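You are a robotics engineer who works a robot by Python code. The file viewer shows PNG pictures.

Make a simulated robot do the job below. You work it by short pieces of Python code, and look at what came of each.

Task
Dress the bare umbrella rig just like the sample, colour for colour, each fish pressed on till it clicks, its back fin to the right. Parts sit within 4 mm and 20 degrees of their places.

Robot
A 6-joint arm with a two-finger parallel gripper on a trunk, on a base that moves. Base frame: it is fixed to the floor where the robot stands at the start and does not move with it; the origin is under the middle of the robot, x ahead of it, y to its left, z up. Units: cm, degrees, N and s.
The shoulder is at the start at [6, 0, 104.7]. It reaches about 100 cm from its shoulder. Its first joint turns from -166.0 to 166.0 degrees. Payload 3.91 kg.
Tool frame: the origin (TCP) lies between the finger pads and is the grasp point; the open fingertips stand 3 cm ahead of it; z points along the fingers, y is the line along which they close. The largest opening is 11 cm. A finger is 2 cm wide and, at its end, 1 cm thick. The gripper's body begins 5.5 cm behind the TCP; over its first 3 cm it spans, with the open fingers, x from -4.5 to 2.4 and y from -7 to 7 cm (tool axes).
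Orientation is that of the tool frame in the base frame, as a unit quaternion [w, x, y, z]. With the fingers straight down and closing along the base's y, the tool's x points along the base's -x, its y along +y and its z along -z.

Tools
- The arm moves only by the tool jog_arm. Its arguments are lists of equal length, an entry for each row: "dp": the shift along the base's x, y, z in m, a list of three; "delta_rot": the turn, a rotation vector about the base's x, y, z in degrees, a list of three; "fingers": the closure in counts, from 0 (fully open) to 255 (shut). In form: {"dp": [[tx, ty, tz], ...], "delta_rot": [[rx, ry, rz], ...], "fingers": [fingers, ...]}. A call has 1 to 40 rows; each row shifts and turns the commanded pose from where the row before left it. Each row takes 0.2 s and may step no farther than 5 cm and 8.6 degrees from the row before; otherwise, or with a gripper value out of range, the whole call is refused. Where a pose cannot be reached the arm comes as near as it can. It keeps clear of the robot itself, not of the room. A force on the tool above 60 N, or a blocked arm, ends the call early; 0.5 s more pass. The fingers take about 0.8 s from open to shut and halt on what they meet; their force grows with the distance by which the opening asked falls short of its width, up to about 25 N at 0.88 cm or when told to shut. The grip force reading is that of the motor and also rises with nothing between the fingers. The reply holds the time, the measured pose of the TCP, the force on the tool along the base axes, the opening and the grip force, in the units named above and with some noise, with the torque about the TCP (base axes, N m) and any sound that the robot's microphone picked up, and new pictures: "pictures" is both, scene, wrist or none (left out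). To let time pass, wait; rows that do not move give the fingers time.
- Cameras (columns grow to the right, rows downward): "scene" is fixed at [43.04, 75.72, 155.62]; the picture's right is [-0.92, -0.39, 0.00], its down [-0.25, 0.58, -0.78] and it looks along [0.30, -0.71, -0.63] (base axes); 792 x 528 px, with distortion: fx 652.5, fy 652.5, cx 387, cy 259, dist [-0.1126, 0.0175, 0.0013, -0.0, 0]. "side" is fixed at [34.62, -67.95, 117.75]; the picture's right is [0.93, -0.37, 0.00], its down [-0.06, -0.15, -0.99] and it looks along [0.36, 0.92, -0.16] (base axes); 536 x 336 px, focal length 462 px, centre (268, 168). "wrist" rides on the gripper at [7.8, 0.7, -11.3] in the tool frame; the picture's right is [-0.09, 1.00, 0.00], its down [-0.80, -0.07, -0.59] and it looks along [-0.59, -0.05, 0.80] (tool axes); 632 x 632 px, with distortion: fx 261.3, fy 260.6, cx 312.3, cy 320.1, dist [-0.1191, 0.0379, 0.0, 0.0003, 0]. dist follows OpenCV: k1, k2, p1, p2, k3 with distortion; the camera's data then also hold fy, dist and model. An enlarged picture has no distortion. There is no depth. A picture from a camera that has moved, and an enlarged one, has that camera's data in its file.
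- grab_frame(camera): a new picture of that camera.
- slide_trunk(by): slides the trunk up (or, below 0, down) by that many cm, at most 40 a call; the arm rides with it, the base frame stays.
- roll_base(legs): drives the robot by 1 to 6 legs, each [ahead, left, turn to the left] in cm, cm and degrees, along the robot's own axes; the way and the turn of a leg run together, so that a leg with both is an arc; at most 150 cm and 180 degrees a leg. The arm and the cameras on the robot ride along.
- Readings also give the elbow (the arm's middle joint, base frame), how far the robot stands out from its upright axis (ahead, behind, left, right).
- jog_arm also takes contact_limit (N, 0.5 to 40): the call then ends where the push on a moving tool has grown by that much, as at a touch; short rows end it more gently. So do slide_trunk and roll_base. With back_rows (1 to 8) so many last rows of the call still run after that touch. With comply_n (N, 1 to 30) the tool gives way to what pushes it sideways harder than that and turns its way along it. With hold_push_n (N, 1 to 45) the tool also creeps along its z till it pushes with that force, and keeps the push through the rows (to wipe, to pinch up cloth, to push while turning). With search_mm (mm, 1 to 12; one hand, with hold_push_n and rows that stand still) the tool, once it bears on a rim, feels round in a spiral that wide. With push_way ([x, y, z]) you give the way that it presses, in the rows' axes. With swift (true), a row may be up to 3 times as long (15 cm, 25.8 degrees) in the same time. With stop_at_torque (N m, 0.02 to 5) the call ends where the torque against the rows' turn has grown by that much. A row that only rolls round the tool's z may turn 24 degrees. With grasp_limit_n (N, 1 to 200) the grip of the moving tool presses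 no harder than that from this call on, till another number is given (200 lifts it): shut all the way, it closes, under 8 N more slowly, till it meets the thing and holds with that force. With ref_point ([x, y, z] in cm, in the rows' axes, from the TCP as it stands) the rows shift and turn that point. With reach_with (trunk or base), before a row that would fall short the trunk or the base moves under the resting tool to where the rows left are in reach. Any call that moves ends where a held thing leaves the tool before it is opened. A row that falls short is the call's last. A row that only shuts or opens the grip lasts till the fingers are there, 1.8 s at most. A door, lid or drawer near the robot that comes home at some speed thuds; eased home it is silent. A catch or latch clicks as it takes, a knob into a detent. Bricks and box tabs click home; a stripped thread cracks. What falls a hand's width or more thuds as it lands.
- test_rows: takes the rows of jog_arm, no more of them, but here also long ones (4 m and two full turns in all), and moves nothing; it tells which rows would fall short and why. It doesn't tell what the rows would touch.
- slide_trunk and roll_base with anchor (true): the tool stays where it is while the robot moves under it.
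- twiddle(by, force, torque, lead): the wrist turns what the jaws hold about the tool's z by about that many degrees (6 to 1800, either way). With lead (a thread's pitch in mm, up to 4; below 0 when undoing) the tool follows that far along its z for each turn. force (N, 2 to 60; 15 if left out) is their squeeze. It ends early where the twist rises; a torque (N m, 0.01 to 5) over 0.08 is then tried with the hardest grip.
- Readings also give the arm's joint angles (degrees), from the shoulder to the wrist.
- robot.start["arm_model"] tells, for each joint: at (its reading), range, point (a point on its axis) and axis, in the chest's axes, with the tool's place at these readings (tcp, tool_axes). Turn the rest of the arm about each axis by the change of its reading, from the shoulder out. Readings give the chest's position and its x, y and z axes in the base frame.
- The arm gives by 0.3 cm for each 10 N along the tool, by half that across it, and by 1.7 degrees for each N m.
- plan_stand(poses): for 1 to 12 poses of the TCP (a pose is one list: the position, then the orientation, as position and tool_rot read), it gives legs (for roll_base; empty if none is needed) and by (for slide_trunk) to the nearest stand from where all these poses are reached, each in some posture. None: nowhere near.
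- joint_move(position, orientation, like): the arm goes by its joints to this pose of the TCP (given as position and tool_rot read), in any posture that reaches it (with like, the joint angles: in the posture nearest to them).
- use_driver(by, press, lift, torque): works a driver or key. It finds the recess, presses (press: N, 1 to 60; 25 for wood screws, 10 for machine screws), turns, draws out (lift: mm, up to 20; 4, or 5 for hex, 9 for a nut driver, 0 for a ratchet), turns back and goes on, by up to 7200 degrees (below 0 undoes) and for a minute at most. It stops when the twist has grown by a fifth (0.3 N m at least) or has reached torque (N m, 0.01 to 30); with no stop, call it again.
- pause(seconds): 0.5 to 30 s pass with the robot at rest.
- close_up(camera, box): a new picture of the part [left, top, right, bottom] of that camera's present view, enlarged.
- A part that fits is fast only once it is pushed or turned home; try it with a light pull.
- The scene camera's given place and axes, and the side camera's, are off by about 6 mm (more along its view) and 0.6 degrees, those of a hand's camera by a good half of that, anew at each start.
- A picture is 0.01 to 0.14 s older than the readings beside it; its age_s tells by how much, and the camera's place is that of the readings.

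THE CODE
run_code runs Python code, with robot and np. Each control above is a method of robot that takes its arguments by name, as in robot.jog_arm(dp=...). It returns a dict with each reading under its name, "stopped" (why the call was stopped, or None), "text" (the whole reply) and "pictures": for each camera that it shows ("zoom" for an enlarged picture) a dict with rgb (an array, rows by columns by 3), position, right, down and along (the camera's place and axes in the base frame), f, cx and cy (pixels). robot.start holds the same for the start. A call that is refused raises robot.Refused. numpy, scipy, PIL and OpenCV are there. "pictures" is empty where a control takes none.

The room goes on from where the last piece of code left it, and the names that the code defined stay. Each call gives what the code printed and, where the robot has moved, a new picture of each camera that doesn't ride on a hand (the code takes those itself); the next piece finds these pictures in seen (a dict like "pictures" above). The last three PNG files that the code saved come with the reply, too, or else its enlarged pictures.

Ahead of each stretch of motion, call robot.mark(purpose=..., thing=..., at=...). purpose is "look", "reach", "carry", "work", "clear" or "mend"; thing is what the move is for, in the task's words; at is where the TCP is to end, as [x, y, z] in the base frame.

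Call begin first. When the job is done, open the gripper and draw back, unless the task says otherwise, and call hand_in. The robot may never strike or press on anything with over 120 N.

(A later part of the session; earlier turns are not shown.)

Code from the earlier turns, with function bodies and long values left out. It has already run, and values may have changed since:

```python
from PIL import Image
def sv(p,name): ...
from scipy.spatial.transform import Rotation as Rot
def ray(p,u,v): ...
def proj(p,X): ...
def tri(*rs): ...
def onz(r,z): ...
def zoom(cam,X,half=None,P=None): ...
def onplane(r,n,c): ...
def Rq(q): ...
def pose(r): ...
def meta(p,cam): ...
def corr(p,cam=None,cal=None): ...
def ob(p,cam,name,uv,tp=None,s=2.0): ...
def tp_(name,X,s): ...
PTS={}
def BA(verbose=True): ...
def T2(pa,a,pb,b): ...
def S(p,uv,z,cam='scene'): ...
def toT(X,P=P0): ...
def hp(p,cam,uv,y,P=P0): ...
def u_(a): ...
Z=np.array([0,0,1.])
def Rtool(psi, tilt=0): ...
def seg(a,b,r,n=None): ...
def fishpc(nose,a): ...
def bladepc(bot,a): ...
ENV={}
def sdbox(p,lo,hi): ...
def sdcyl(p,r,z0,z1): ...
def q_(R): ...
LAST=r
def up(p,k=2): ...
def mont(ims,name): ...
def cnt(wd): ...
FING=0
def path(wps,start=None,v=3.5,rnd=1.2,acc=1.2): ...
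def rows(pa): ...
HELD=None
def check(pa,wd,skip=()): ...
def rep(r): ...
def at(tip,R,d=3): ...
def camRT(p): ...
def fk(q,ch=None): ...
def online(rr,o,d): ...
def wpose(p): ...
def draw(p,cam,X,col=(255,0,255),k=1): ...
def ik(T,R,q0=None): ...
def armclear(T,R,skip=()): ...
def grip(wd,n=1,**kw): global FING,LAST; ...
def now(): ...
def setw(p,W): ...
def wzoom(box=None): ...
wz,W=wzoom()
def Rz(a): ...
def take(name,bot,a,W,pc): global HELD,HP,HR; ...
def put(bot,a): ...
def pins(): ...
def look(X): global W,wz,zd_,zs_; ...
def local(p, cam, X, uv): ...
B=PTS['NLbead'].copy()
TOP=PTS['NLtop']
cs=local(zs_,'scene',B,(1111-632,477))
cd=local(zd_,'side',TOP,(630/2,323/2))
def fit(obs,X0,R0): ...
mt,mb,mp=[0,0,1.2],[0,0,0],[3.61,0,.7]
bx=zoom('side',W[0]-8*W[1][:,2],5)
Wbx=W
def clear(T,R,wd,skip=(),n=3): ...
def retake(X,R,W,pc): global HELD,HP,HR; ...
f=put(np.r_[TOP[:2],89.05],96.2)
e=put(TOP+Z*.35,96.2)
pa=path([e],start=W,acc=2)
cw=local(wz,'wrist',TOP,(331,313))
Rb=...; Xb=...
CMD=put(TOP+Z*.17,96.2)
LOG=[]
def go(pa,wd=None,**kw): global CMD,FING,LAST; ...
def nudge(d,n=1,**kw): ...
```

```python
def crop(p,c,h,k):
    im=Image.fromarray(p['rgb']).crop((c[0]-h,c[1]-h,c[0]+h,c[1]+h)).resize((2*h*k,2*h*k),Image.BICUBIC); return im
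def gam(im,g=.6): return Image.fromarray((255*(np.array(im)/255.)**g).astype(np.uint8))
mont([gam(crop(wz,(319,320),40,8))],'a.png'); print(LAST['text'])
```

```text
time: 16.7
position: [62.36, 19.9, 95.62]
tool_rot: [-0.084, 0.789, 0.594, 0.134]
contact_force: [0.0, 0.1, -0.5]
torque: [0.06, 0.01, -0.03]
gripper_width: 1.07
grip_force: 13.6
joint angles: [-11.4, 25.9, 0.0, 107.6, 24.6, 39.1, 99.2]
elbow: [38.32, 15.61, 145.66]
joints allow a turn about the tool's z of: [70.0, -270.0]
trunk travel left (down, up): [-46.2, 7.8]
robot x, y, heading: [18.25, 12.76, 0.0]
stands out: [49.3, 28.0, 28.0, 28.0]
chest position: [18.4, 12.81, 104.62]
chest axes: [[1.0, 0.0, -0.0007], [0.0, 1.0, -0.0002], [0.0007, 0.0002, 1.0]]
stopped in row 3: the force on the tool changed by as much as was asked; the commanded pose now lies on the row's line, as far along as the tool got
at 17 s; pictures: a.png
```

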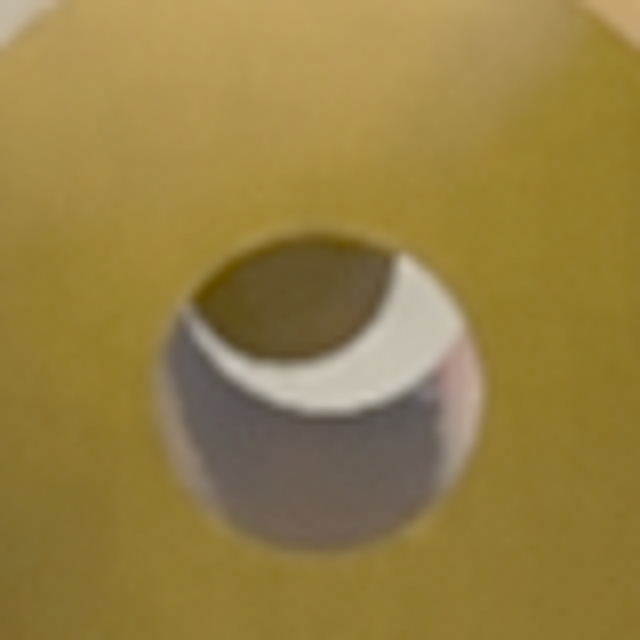

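```python
LOG.clear()
def steps(ds,**kw):
    T,R=CMD; return go([(T,R)]+[(T+c,R) for c in np.cumsum(np.array(ds,float),0)],**kw)
steps([[-.05,.018,.03],[0,0,0],[0,0,-.08],[0,0,-.12],[0,0,-.2],[0,0,-.3]]+[[0,0,-.4]]*6,contact_limit=4); look(B+Z*2)
```

```text
{'stopped': None, 'time': 19.5, 'position': [62.18, 19.96, 92.6], 'contact_force': [-0.4, -0.3, -1.3], 'torque': [-0.01, -0.03, 0.03], 'gripper_width': 1.07, 'grip_force': 13.6, 'joint angles': [-11.2, 30.1, 0.0, 108.4, 27.6, 34.7, 95.3]} {"joints allow a turn about the tool's z of": [70.0, -260.0]}
reading-cmd [-0.04 -0.03  0.03] [-0.18  0.22  0.16]
held bottom [62.63 20.94 89.16] target [62.55 20.92 90.6 ]
at 19 s; pictures: scene, side, a.png, b.png
```

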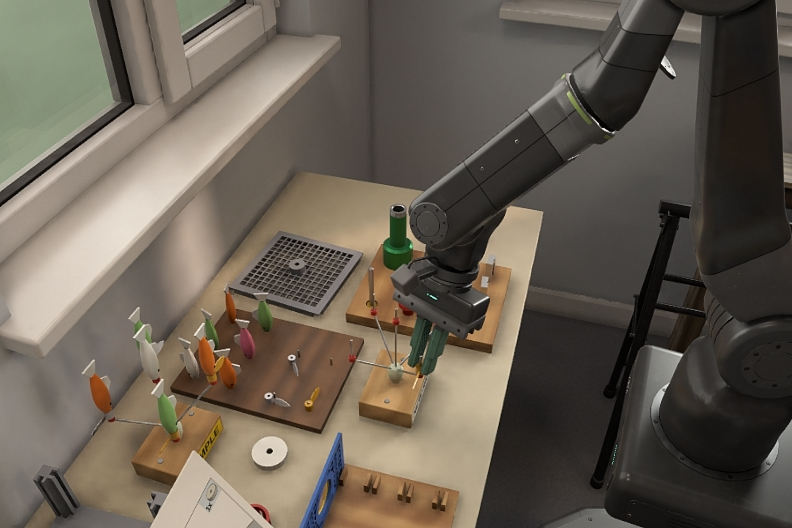

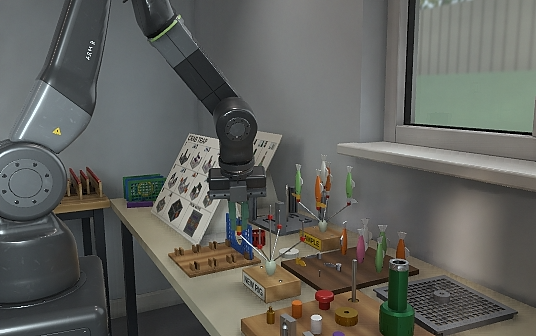

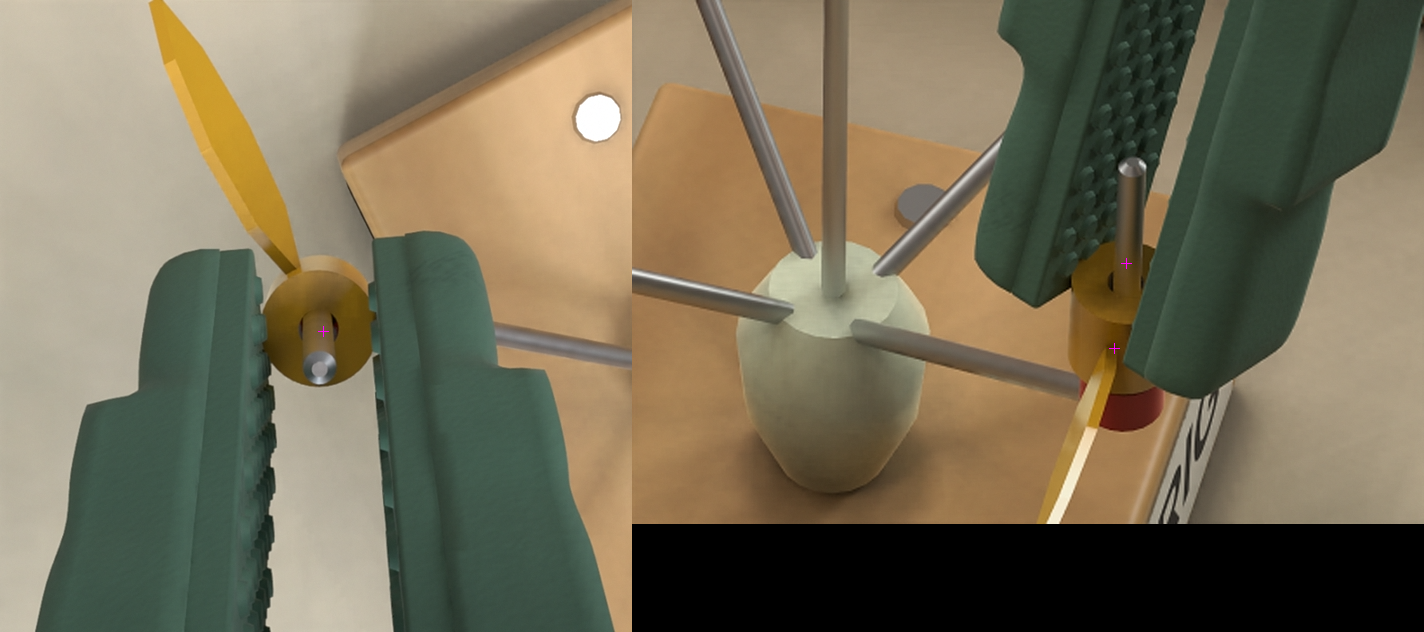

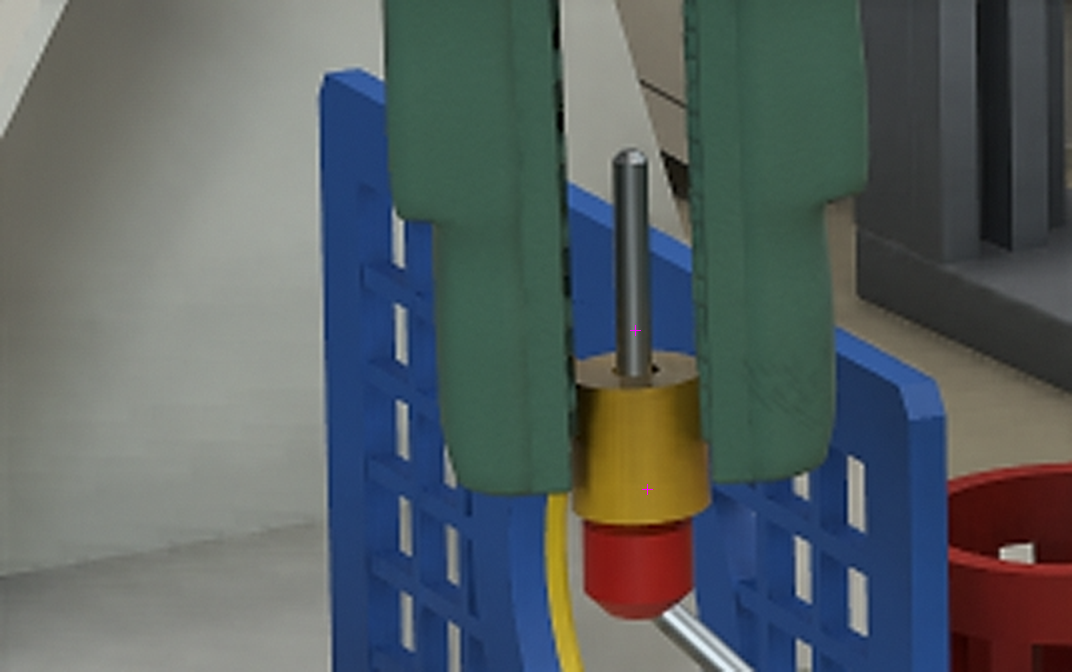

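```python
ob(wz,'wrist','NLtop',(319.5,368),s=6); ob(wz,'wrist','screwL',(598,117),s=4)
ENV['bNL']=bladepc(np.r_[TOP[:2],89.0],96.2); HELD=None
c=PTS['silR']; print(c,PTS['pin2'])
ENV['silR']=bladepc([c[0],c[1],78.19],134.2)
Rg=Rtool(111.7,0); tip=np.r_[c[:2],78.5]+.06*u_(111.7)
print(clear(*at(tip,Rg),2.2,n=4),armclear(*at(tip,Rg)))
pa=path([(CMD[0]+Z*8,CMD[1]),at([72,19.5,98.5],Rtool(92,-9)),at(tip+[-1,0,17],Rg),at(tip+Z*9,Rg),at(tip+Z*2.2,Rg)],start=CMD,rnd=1.6); ck=check(pa,2.2); print(ck)
if ck[1][0][0]>.3:
    robot.mark(purpose='clear',thing='gold blade',at=list(CMD[0]+Z*8)); grip(2.2)
    robot.mark(purpose='reach',thing='silver blade',at=list(at(tip,Rg)[0])); go(pa)
    wz,W=wzoom(); mont([draw(wz,'wrist',[PTS['silR'],PTS['pin2']]),zoom('scene',[66,19,90])],'a.png')
```

```text
[84.68 18.11 79.39] [84.27 16.55 79.71]
[(0.26, 'tpin2', 'tip'), (0.44, 'silR', 'tip'), (0.68, 'pink', 'body'), (3.2, 'orN', 'body')] (array([-11.,  63.,  -0.,  68.,   0.,  50.,  80.]), np.float64(0.0), [(3.9, 'sNR', 'cap'), (9.9, 'sC', 'cap')])
(16, [(0.52, 'bNL', 'tip', 0), (0.87, 'pinNL', 'tip', 0), (1.02, 'tpin2', 'tip', 15), (1.44, 'silR', 'tip', 15), (2.72, 'pink', 'body', 15)])
{'stopped': None, 'time': 20.2, 'position': [62.18, 19.89, 92.64], 'contact_force': [0.3, 0.7, -0.5], 'torque': [-0.04, 0.0, -0.01], 'gripper_width': 2.16, 'grip_force': 0.1, 'joint angles': [-11.1, 30.1, 0.0, 108.4, 27.5, 34.8, 95.4]} {'mean force': [-0.21, -0.09, 0.0], "joints allow a turn about the tool's z of": [70.0, -260.0]}
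{'stopped': None, 'time': 23.8, 'position': [84.62, 18.19, 83.7], 'contact_force': [-0.2, 0.1, -0.1], 'torque': [-0.02, 0.0, 0.0], 'gripper_width': 2.16, 'grip_force': 0.0, 'joint angles': [-11.3, 60.0, 0.0, 68.2, -0.2, 51.7, 79.8]} {"joints allow a turn about the tool's z of": [90.0, -250.0]}
reading-cmd [-0.14  0.07 -0.01] [-0.25  0.01 -0.05]
at 24 s; pictures: scene, side, a.png
```

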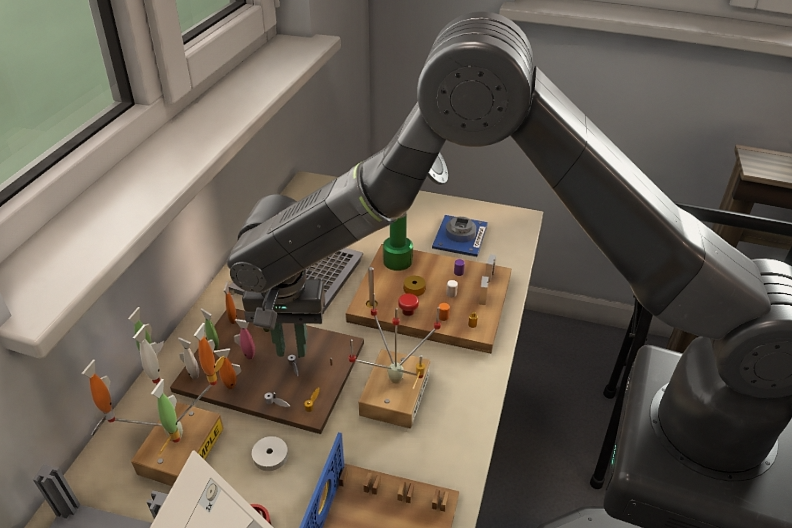

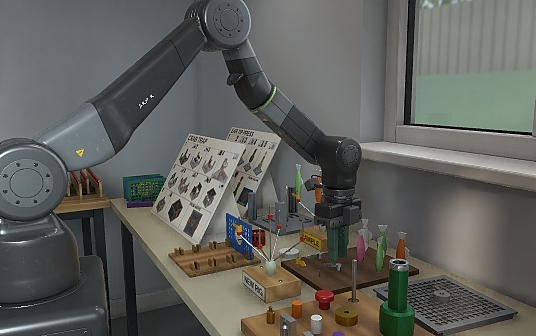

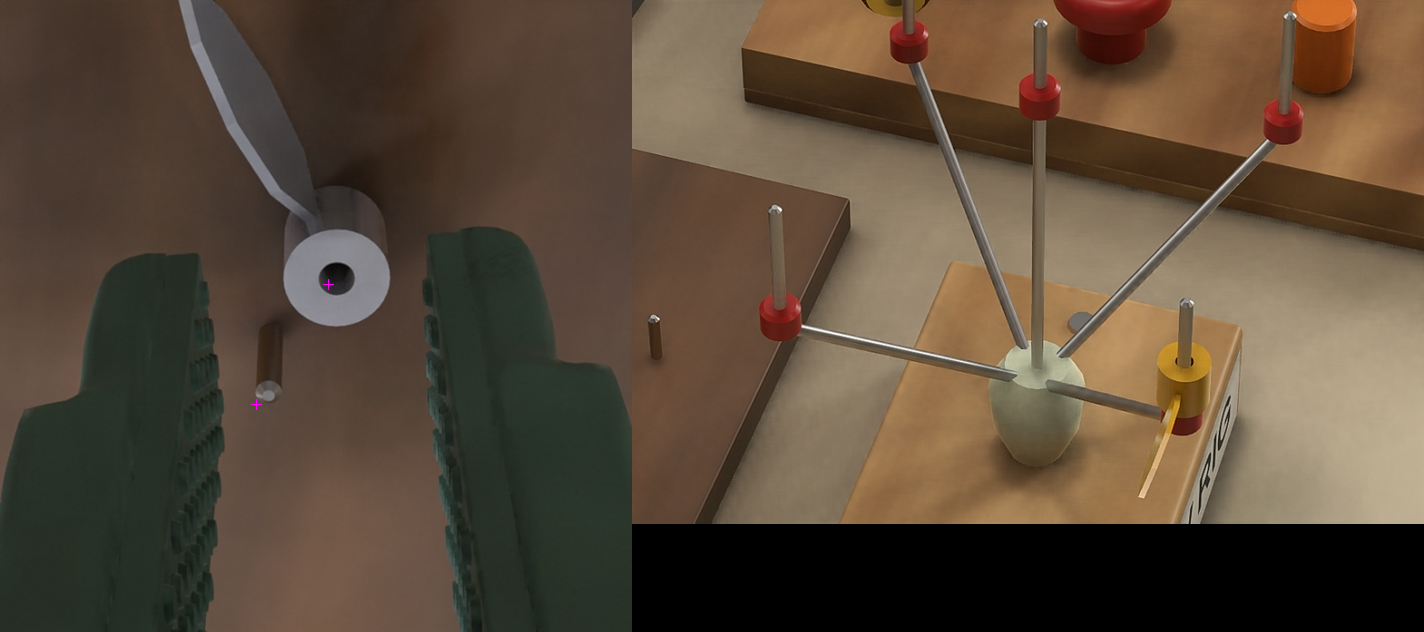

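```python
ob(wz,'wrist','silR',(336.5,278.5),s=6)
wc_=setw(wz,CMD); c=S(wc_,(336.5,278.5),79.39,'wrist'); p2=S(wc_,(268,395),79.68,'wrist'); print(c,p2,Rg.T@(p2-c))
tip=np.r_[c[:2],78.5]+.06*u_(111.7)
go(path([at(tip+Z*1.5,Rg),at(tip,Rg)],start=CMD,v=.6,acc=.4,rnd=.1),contact_limit=4)
if not LAST['stopped']: grip(0,grasp_limit_n=20)
wz,W=wzoom(); mont([wz,zoom('side',tip,10)],'a.png')
```

```text
[84.89 18.15 79.39] [84.52 16.64 79.68] [-1.27 -0.9  -0.29]
{'stopped': None, 'time': 25.4, 'position': [84.81, 18.24, 81.61], 'contact_force': [0.1, 0.0, 0.1], 'torque': [0.03, -0.02, 0.04], 'gripper_width': 2.16, 'grip_force': 0.1, 'joint angles': [-11.2, 62.3, 0.0, 67.4, -0.2, 50.2, 79.7]} {"joints allow a turn about the tool's z of": [90.0, -250.0]}
reading-cmd [-0.11 -0.02  0.1 ] [-0.24 -0.01 -0.05]
{'stopped': None, 'time': 26.7, 'position': [84.8, 18.22, 81.63], 'contact_force': [0.1, -0.3, -0.6], 'torque': [0.05, -0.02, 0.03], 'gripper_width': 1.04, 'grip_force': 18.1, 'joint angles': [-11.2, 62.3, 0.0, 67.5, -0.2, 50.1, 79.7]} {'mean force': [0.09, -0.13, 0.18], "joints allow a turn about the tool's z of": [90.0, -250.0]}
at 27 s; pictures: scene, side, a.png
```

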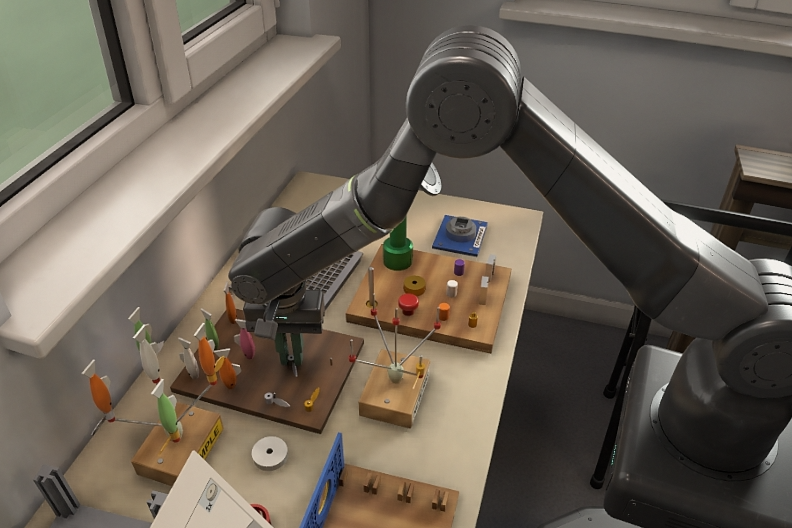

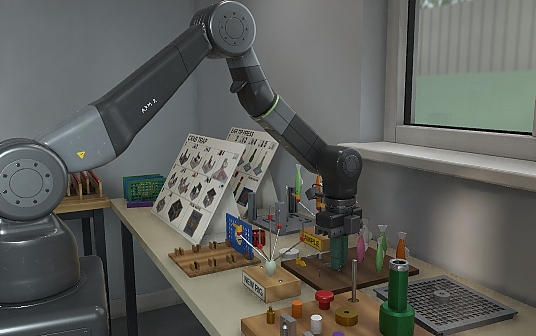

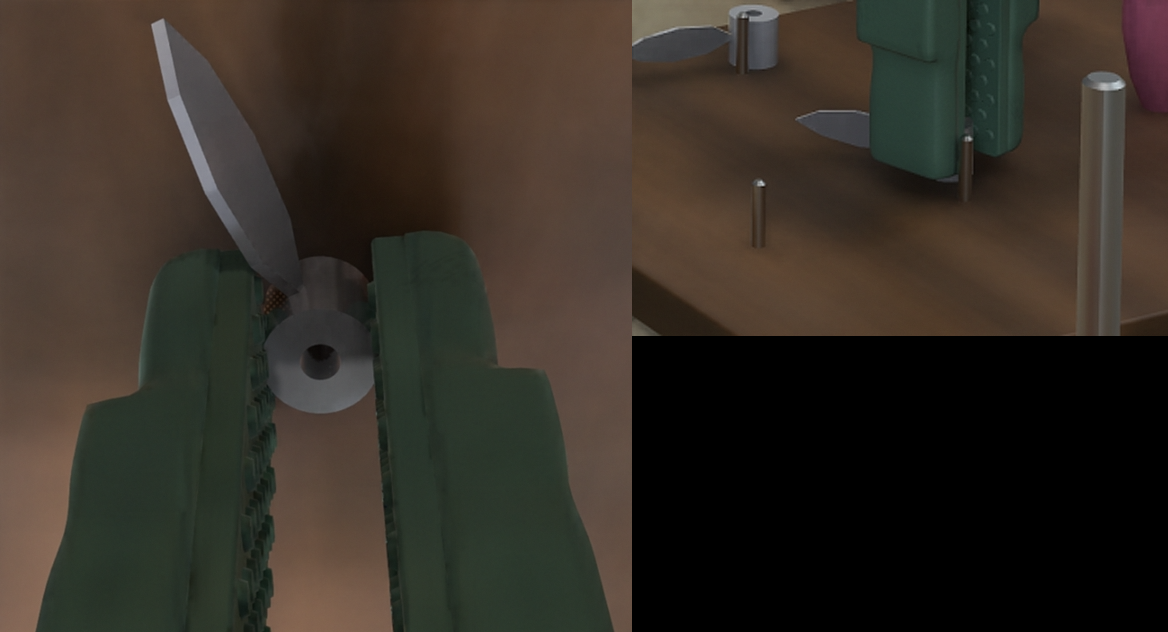

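```python
def ang(d): return np.degrees(np.arctan2(d[1],d[0]))
top=S(wz,(320.5,362),79.39,'wrist'); a=ang(S(wz,(158,22),78.89,'wrist')-top); print(top,a)
take('silR',top-1.2*Z,a,W,bladepc)
OFF=np.array([-.15,-.05,-.08])
TOP=PTS['FLtop']; B=PTS['FLbead']
ref_s=zoom('scene',TOP,12); ref_d=zoom('side',TOP,12)
e=put(TOP+Z*.45-OFF,96.2)
pa=path([(CMD[0]+Z*4,CMD[1]),(CMD[0]+[-2,0,16],CMD[1]),(e[0]+[3,-1,5],e[1]),(e[0]+[0,0,3],e[1]),e],start=CMD,rnd=1.2); ck=check(pa,1.1); print(ck, clear(e[0]-Z*3.6,e[1],2.2))
robot.mark(purpose='carry',thing='silver blade',at=list(e[0]-Z*3.6))
go(pa+[pa[-1]]); look(TOP); mont([ref_s,ref_d],'c.png')
```

```text
[84.75 18.17 79.39] 131.22628992349954
in hand [0.02 0.01 3.44]
(14, [(0.15, 'tpin2', 'tip', 0), (0.37, 'pinFL', 'held', 13), (0.77, 'pink', 'body', 0), (0.91, 'pinFL', 'tip', 13), (0.94, 'tpin2', 'held', 0)]) [(0.81, 'pinFL', 'tip'), (3.86, 'pinC', 'box'), (6.29, 'pinNL', 'tip')]
{'stopped': None, 'time': 29.9, 'position': [72.33, 21.94, 95.98], 'contact_force': [0.1, 0.0, -0.1], 'torque': [0.01, -0.01, 0.01], 'gripper_width': 1.03, 'grip_force': 18.6, 'joint angles': [-18.4, 37.3, 0.0, 88.7, 0.0, 53.9, 121.8]} {"joints allow a turn about the tool's z of": [50.0, -290.0]}
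reading-cmd [0.02 0.03 0.01] [ 0.16  0.09 -0.  ]
held bottom [72.22 21.96 92.68] target [72.06 21.87 92.13]
at 30 s; pictures: scene, side, a.png, b.png, c.png
```

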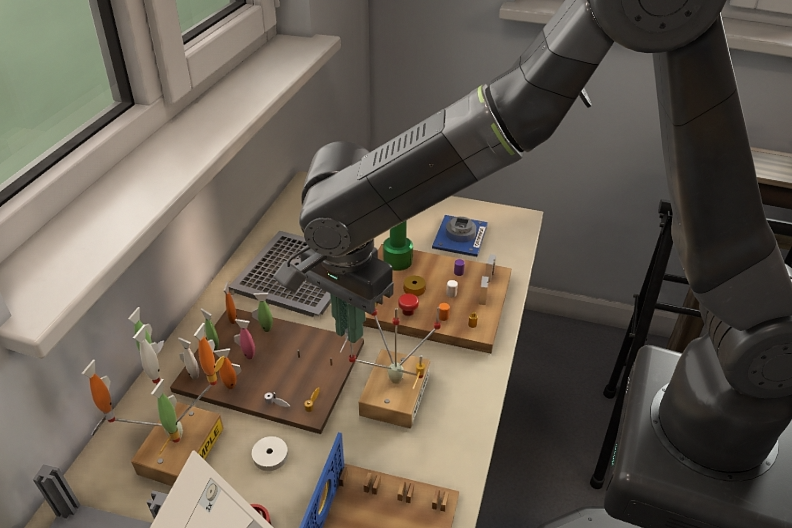

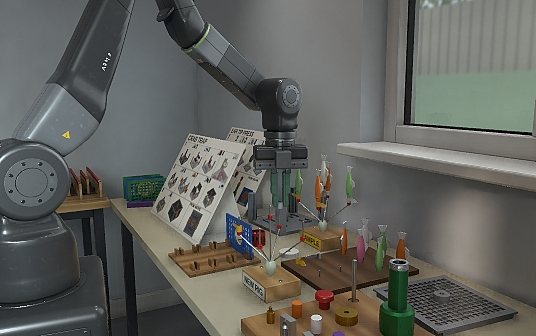

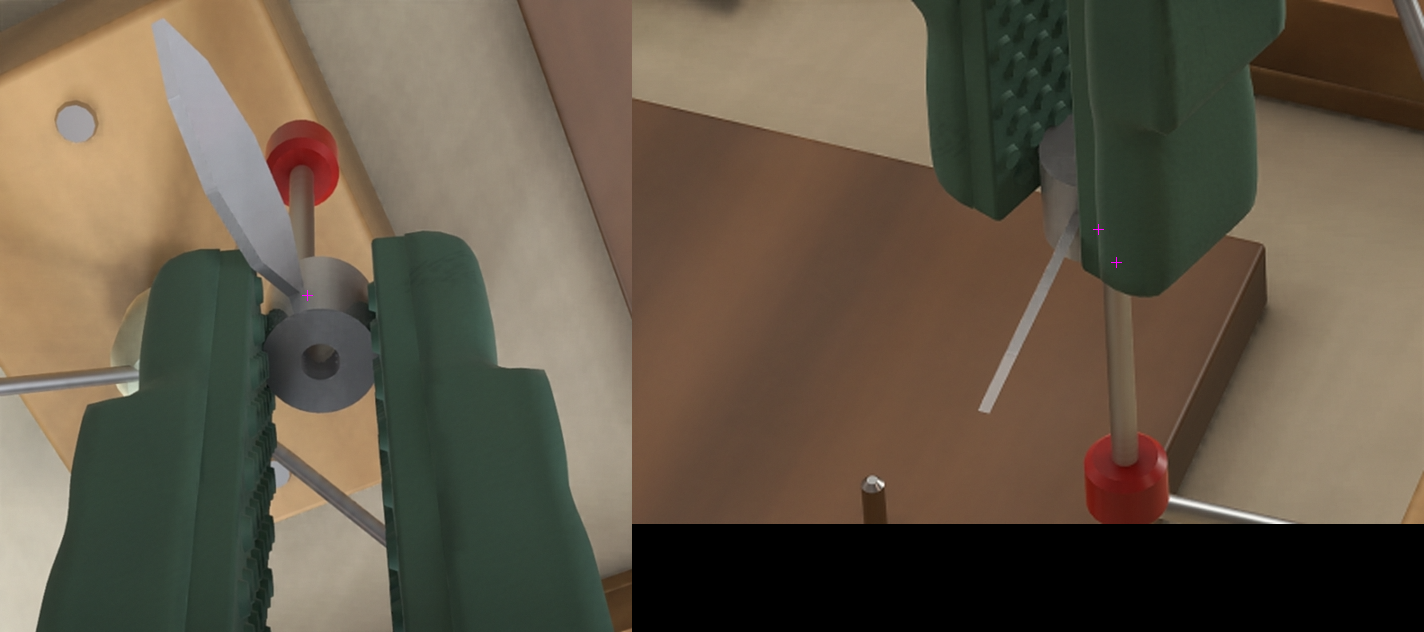

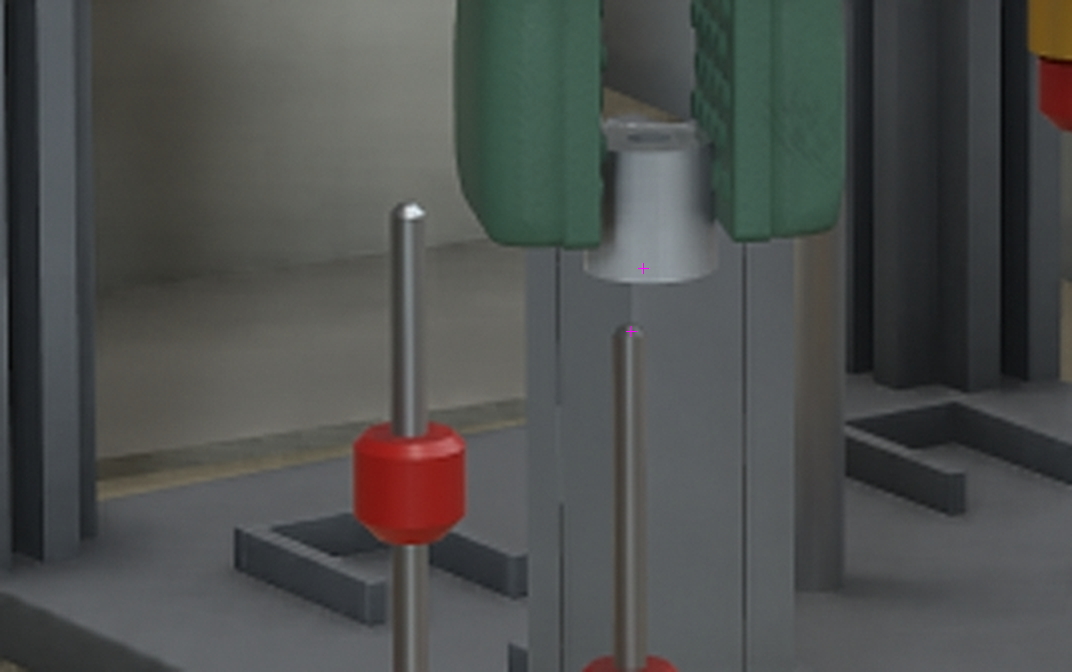

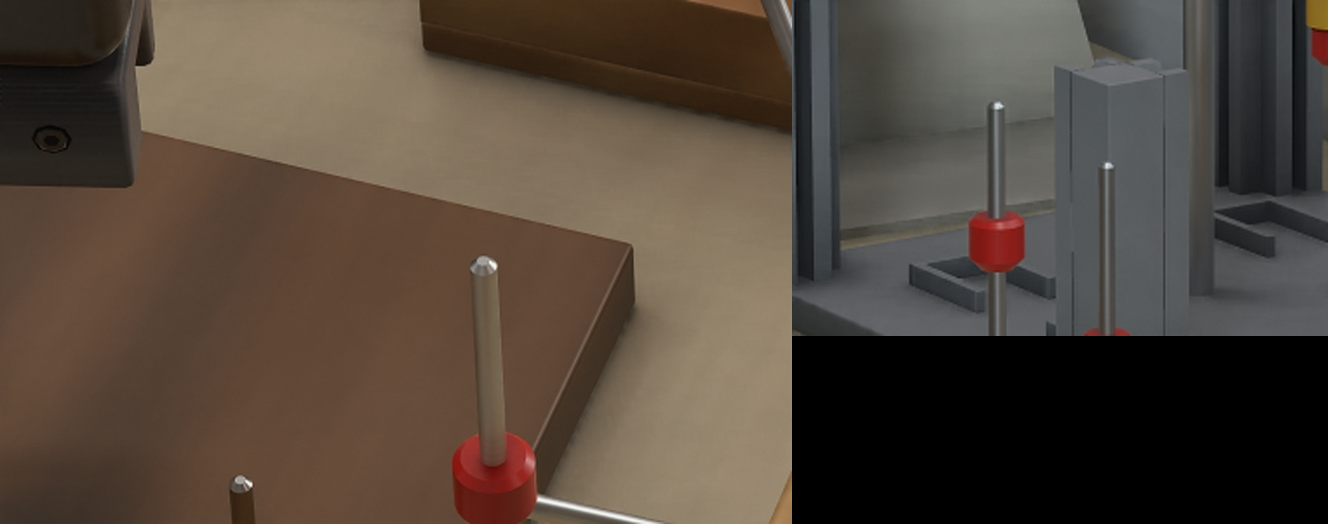

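```python
PT=np.r_[TOP[:2],92.2]; BT=PT-3.2*Z
cs=local(zs_,'scene',PT,(483,261)); cd=local(zd_,'side',PT,(628.5/2,323/2)); cw=local(wz,'wrist',BT,(301,177))
Xb,Rb=fit([(cs,mp,(984-632,411),1),(cd,mt,(649/2,136/2),2),(cd,mb,(651/2,266/2),2),(cw,mt,(320.5,361),1),(cw,mb,(320.5,304.5),1),(cw,mp,(158,22),1)],TOP+Z*.5,Rz(96))
print(Xb-PT)
ob(wz,'wrist','screwL',(75,122),s=6)
nudge(PT+Z*.12-Xb); look(TOP)
```

```text
fit [72.28 21.88 92.7 ] axis [-0.012, -0.003, 1.0] yaw 96.5744174740792 res [-2. -0.  0.  1.  0. -0.  0.  1.  0.  2. -2. -1.]
[0.23 0.01 0.5 ]
{'stopped': None, 'time': 30.5, 'position': [72.08, 21.86, 95.86], 'contact_force': [-0.2, -0.2, 0.2], 'torque': [0.0, -0.04, 0.01], 'gripper_width': 1.03, 'grip_force': 17.6, 'joint angles': [-18.5, 37.5, 0.0, 89.4, 0.0, 53.2, 121.9]} {"joints allow a turn about the tool's z of": [50.0, -290.0]}
reading-cmd [-0.   -0.05  0.11] [ 0.13  0.12 -0.01]
held bottom [71.97 21.86 92.39] target [72.06 21.87 92.13]
at 31 s; pictures: scene, side, a.png, b.png
```

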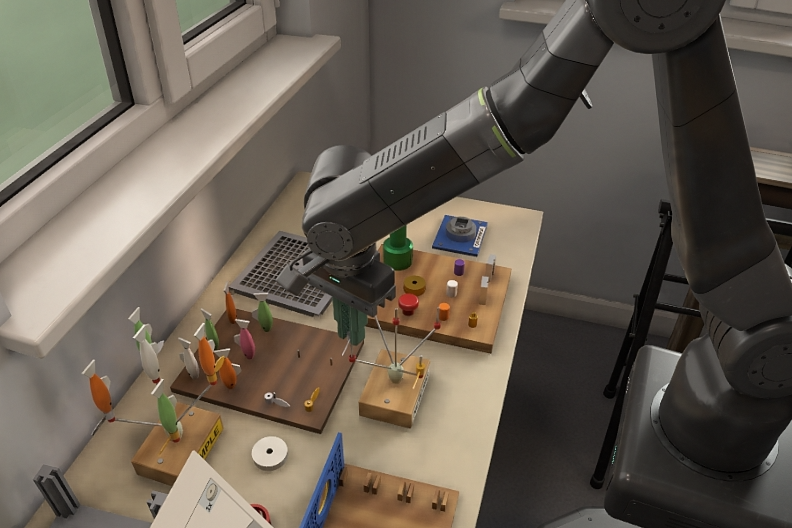

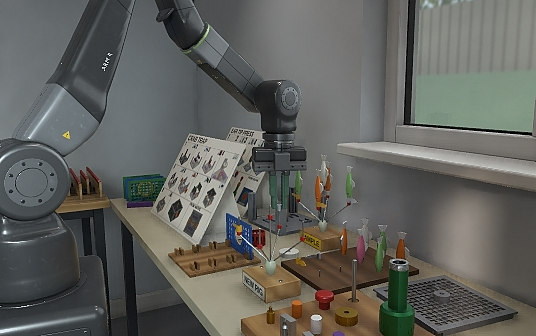

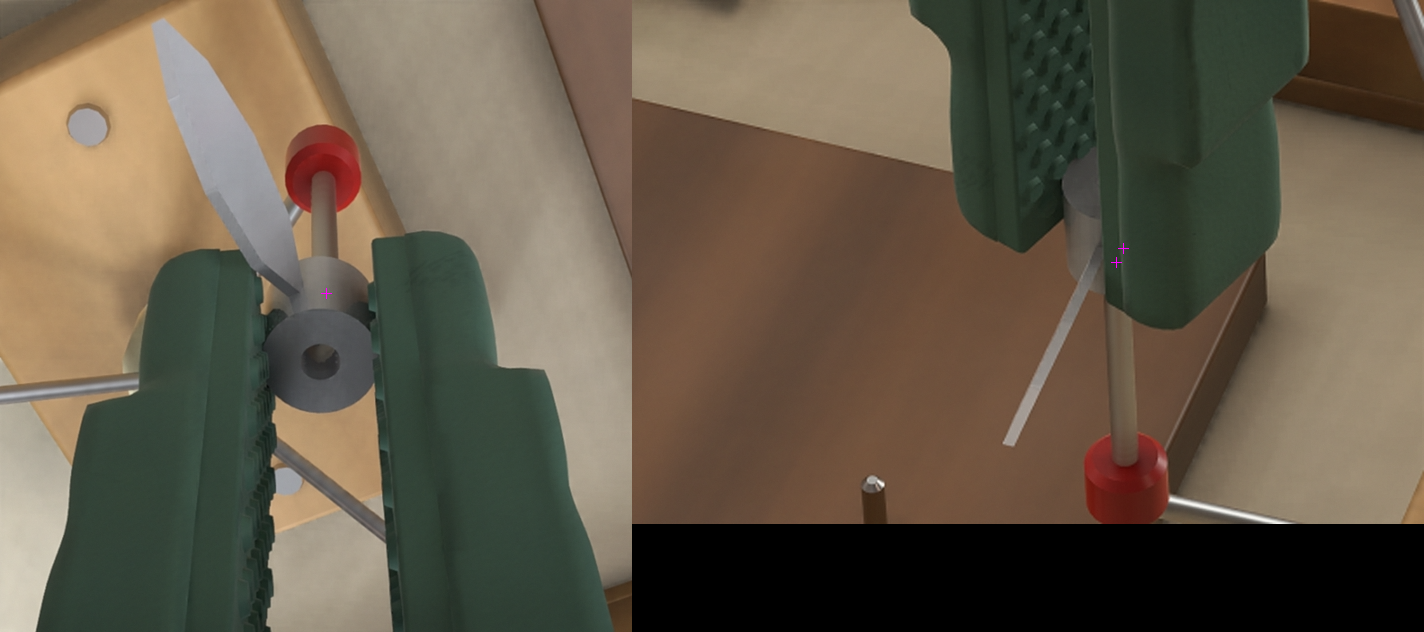

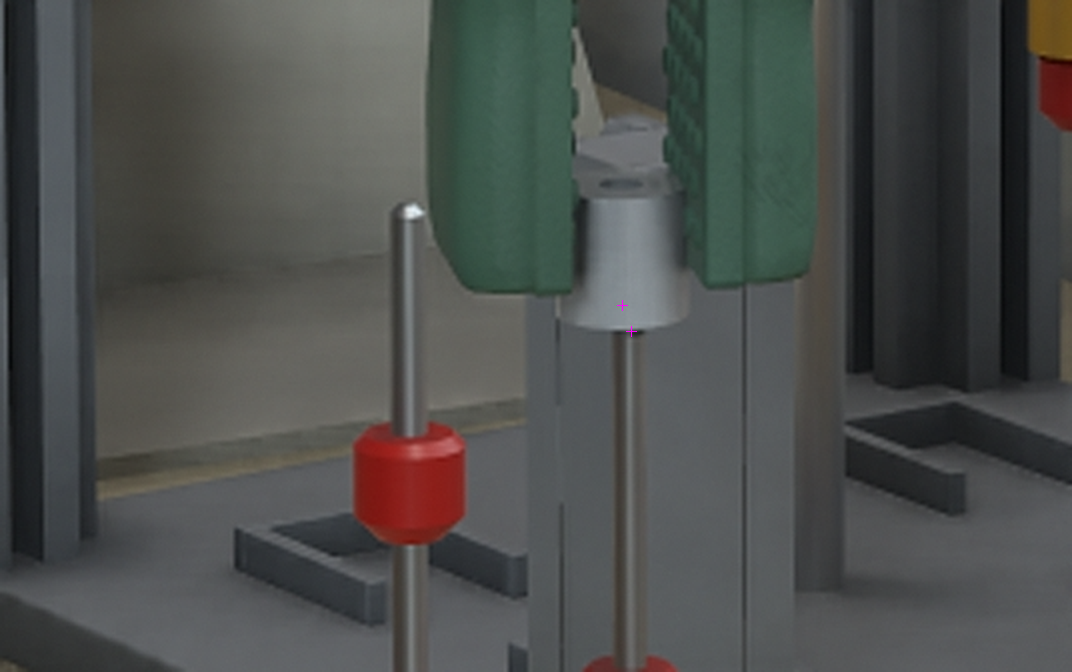

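```python
cw=local(wz,'wrist',BT,(323.5,181.5))
Xb,Rb=fit([(cs,mp,(1009-632,444),1),(cd,mt,(622/2,183/2),2),(cd,mb,(624.5/2,313/2),2),(cw,mt,(320.5,361),1),(cw,mb,(320.5,304.5),1),(cw,mp,(158,22),1)],TOP+Z*.5,Rz(96))
d=PT-Xb; print(d)
def thread(d,depth):
    rest=depth-d[2]-.7
    return steps([[d[0],d[1],0],[0,0,-.08],[0,0,-.12],[0,0,-.2],[0,0,-.3]]+[[0,0,-rest/6]]*6,contact_limit=4)
thread(d,3.17); look(B+Z*2)
```

```text
fit [72.   21.87 92.3 ] axis [-0.014, -0.001, 1.0] yaw 96.65570180614641 res [-0. -0. -1.  1. -1. -1.  1. -0.  2.  1. -0. -1.]
[ 0.06  0.   -0.1 ]
{'stopped': None, 'time': 33.1, 'position': [72.0, 21.9, 92.55], 'contact_force': [0.5, -0.8, -0.2], 'torque': [-0.01, 0.0, -0.01], 'gripper_width': 1.03, 'grip_force': 17.6, 'joint angles': [-18.5, 40.7, 0.0, 90.6, 0.0, 48.8, 121.9]} {"joints allow a turn about the tool's z of": [50.0, -290.0]}
reading-cmd [-0.07  0.04  0.08] [0.19 0.07 0.02]
held bottom [71.96 21.96 89.09] target [72.04 21.91 90.59]
at 33 s; pictures: scene, side, a.png, b.png
```

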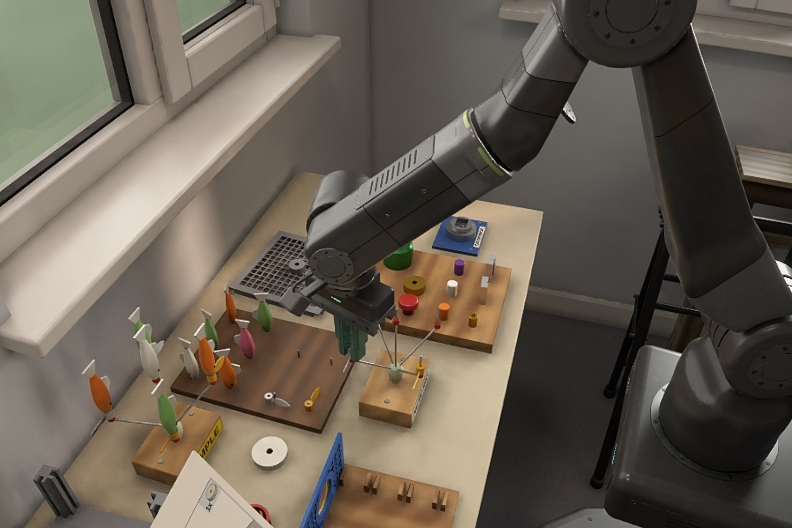

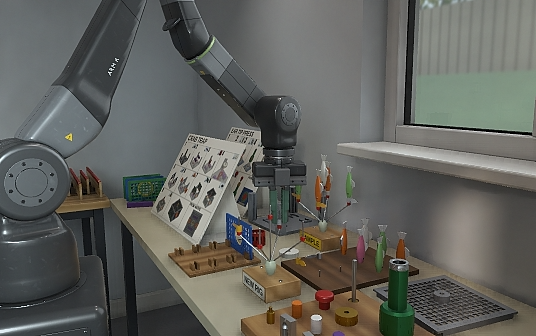

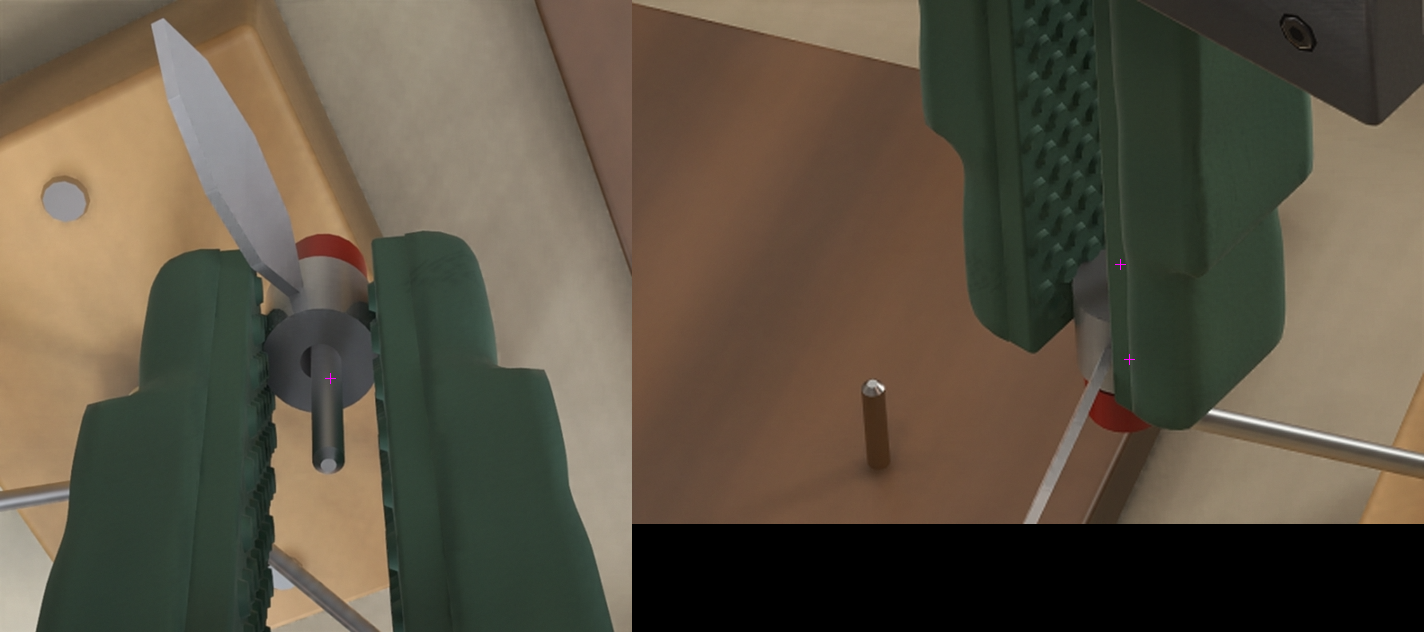

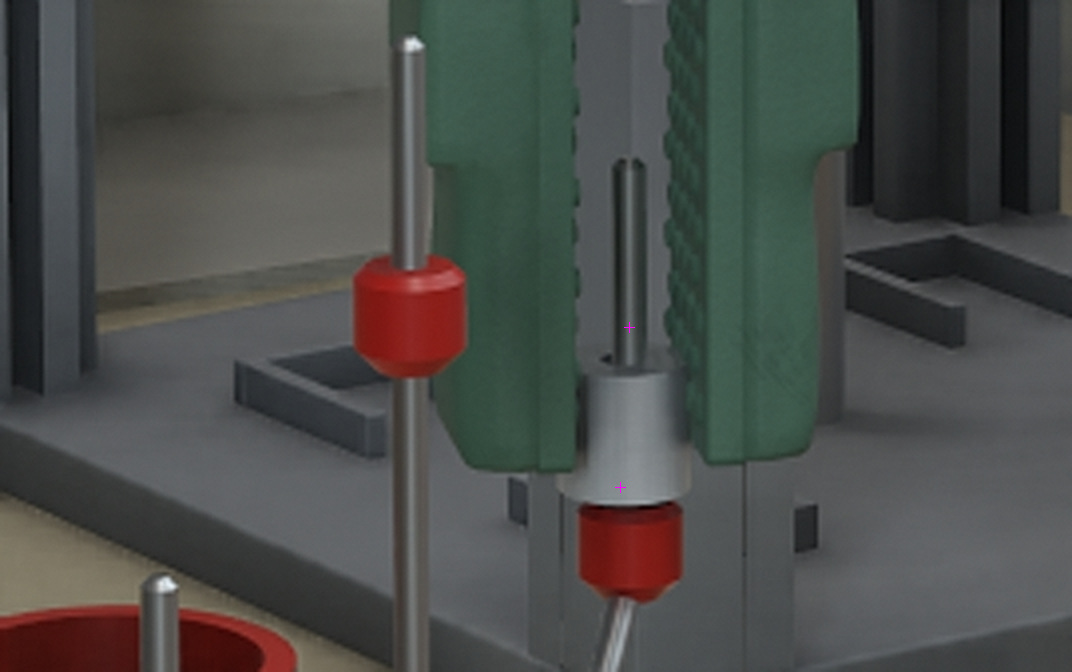

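```python
ob(wz,'wrist','FLtop',(328.5,462),s=6); ob(wz,'wrist','screwL',(65,199),s=5)
ENV['bFL']=bladepc(np.r_[TOP[:2],89.0],96.2); HELD=None
c=PTS['silL']; print(c,PTS['pin3'],PTS['pin4'])
for tilt in (0,3,5,7,10):
    Rg=Rtool(202.2,tilt); tip=np.r_[c[:2],78.5]-.33*u_(202.2)
    print(tilt,clear(*at(tip,Rg),2.2,['silL'],n=4),clear(*at(tip+Z*2,Rg),2.2,['silL'],n=2),armclear(*at(tip,Rg)))
c=PTS['pin4']
for psi in (295.5,250.5):
  for tilt in (-18,-10,0):
    Rg=Rtool(psi,tilt); tip=np.r_[c[:2],78.55]-.1*u_(psi)
    print(psi,tilt,clear(*at(tip,Rg),2.2,['silL','goldL'],n=3),clear(*at(tip+Z*3,Rg),2.2,['silL','goldL'],n=2),armclear(*at(tip,Rg)))
```

```text
[84.04 26.1  79.39] [83.41 25.48 79.66] [77.97 24.94 79.66]
0 [(-0.11, 'sNR', 'box'), (0.67, 'tpin3', 'tip'), (1.3, 'orN', 'box'), (2.68, 'pinFL', 'cam')] [(-0.11, 'sNR', 'box'), (1.07, 'tpin3', 'tip')] (array([-19.,  63.,   0.,  65.,   0.,  51.,  -3.]), np.float64(0.0), [(1.64, 'sNR', 'j5'), (5.37, 'sNL', 'cap')])
3 [(0.25, 'sNR', 'box'), (0.66, 'tpin3', 'tip'), (1.65, 'orN', 'box'), (1.95, 'pinFL', 'cam')] [(0.14, 'sNR', 'box'), (1.03, 'tpin3', 'tip')] (array([-19.,  62.,   0.,  68.,   0.,  47.,  -4.]), np.float64(0.0), [(2.62, 'sNR', 'j5'), (6.25, 'sNL', 'cap')])
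5 [(0.63, 'sNR', 'box'), (0.66, 'tpin3', 'tip'), (1.42, 'bFL', 'cam'), (1.44, 'pinFL', 'cam')] [(0.46, 'sNR', 'box'), (1.0, 'tpin3', 'tip')] (array([-19.,  62.,  -0.,  70.,   1.,  44.,  -4.]), np.float64(0.0), [(3.29, 'sNR', 'j5'), (6.87, 'sNL', 'cap')])
7 [(0.66, 'tpin3', 'tip'), (0.83, 'bFL', 'cam'), (0.92, 'pinFL', 'cam'), (1.0, 'sNR', 'box')] [(0.79, 'sNR', 'box'), (0.98, 'tpin3', 'tip')] (array([-19.,  61.,  -0.,  72.,   1.,  40.,  -4.]), np.float64(0.0), [(3.97, 'sNR', 'j5'), (7.5, 'sNL', 'cap')])
10 [(-0.03, 'bFL', 'cam'), (0.11, 'pinFL', 'cam'), (0.66, 'tpin3', 'tip'), (1.54, 'sNR', 'box')] [(0.46, 'pinFL', 'cam'), (0.95, 'tpin3', 'tip')] (array([-19.,  60.,  -0.,  74.,   1.,  36.,  -5.]), np.float64(0.0), [(5.0, 'sNR', 'j5'), (8.45, 'sNL', 'cap')])
295.5 -18 [(-0.23, 'bFL', 'body'), (0.97, 'pinFL', 'body'), (2.98, 'tpin3', 'tip')] [(-0.23, 'bFL', 'body'), (1.1, 'pinFL', 'body')] (array([-27.,  59.,   0.,  86., -29.,  39., 294.]), np.float64(0.0), [(7.03, 'sNR', 'j5'), (7.68, 'blue', 'cap')])
295.5 -10 [(-0.23, 'bFL', 'body'), (0.55, 'pinFL', 'body'), (2.97, 'tpin3', 'tip')] [(-0.16, 'bFL', 'body'), (0.91, 'pinFL', 'body')] (array([-24.,  58.,   0.,  83., -16.,  40., 281.]), np.float64(0.0), [(7.33, 'sNR', 'j5'), (8.02, 'pinFL', 'j5')])
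295.5 0 [(0.0, 'bFL', 'body'), (0.55, 'pinFL', 'body'), (2.97, 'tpin3', 'tip')] [(0.0, 'bFL', 'body'), (0.91, 'pinFL', 'body')] (array([-20.,  58.,  -0.,  79.,   0.,  43., 264.]), np.float64(0.0), [(7.5, 'sNR', 'j5'), (7.56, 'pinFL', 'j5')])
250.5 -18 [(2.25, 'sNR', 'body'), (2.56, 'tpin3', 'fing'), (2.65, 'bFL', 'body')] [(2.15, 'bFL', 'body'), (2.7, 'sNR', 'body')] (array([-25.,  63.,  -0.,  73., -15.,  58., -36.]), np.float64(0.0), [(2.22, 'sNR', 'j5'), (6.24, 'sNL', 'j5')])
250.5 -10 [(1.27, 'bFL', 'body'), (2.26, 'pinFL', 'cam'), (2.76, 'tpin3', 'fing')] [(1.09, 'bFL', 'body'), (3.37, 'tpin3', 'tip')] (array([-23.,  60.,   0.,  76.,  -9.,  51., -41.]), np.float64(0.0), [(4.84, 'sNR', 'j5'), (8.83, 'sNL', 'cap')])
250.5 0 [(0.09, 'bFL', 'body'), (2.08, 'pinFL', 'body'), (2.88, 'tpin3', 'tip')] [(0.09, 'bFL', 'body'), (2.42, 'pinFL', 'body')] (array([-20.,  58.,   0.,  79.,   0.,  43., -51.]), np.float64(0.0), [(7.42, 'sNR', 'j5'), (7.6, 'pinFL', 'j5')])
at 33 s; pictures: none, as the robot has not moved
```

```python
c=PTS['silL']; Rg=Rtool(202.2,6); tip=np.r_[c[:2],78.5]-.25*u_(202.2); o=np.array([.18,.04,-.05]); aw=u_(215)
pa=path([(CMD[0]+Z*5,CMD[1]),at([79,21,96],Rtool(190,5)),at(tip+o+Z*11+aw*2.5,Rg),at(tip+o+Z*5+aw*1.2,Rg),at(tip+o+Z*2.2+aw*.3,Rg)],start=CMD,rnd=1.4); ck=check(pa,2.2); print(ck)
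if ck[1][0][0]>.3:
    robot.mark(purpose='clear',thing='silver blade',at=list(CMD[0]+Z*5)); grip(2.2)
    robot.mark(purpose='reach',thing='silver blade',at=list(at(tip,Rg)[0])); go(pa)
    wz,W=wzoom(); mont([draw(wz,'wrist',[PTS['silL'],PTS['pin3']]),zoom('scene',[86,29,90])],'a.png'); mont([zoom('scene',[72,22,92]),zoom('side',[74,22,93])],'b.png')
```

```text
(24, [(0.44, 'bFL', 'tip', 0), (0.84, 'sNR', 'box', 23), (0.91, 'pinFL', 'tip', 0), (1.16, 'tpin3', 'tip', 23), (1.3, 'silL', 'tip', 23)])
{'stopped': None, 'time': 34.0, 'position': [72.0, 21.92, 92.6], 'contact_force': [-0.2, 0.2, 0.1], 'torque': [0.0, 0.01, 0.04], 'gripper_width': 2.16, 'grip_force': 0.1, 'joint angles': [-18.6, 40.6, 0.0, 90.6, -0.4, 48.8, 122.3]} {'mean force': [0.24, -0.37, 0.07], "joints allow a turn about the tool's z of": [50.0, -290.0]}
{'stopped': None, 'time': 39.2, 'position': [83.87, 25.91, 83.61], 'contact_force': [-0.4, -0.2, 0.3], 'torque': [0.0, 0.02, 0.0], 'gripper_width': 2.16, 'grip_force': 0.1, 'joint angles': [-18.4, 58.7, 0.0, 71.6, 0.8, 43.5, -4.1]} {"joints allow a turn about the tool's z of": [170.0, -160.0]}
reading-cmd [-0.04 -0.03  0.03] [ 0.16 -0.07 -0.24]
at 39 s; pictures: scene, side, a.png, b.png
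```

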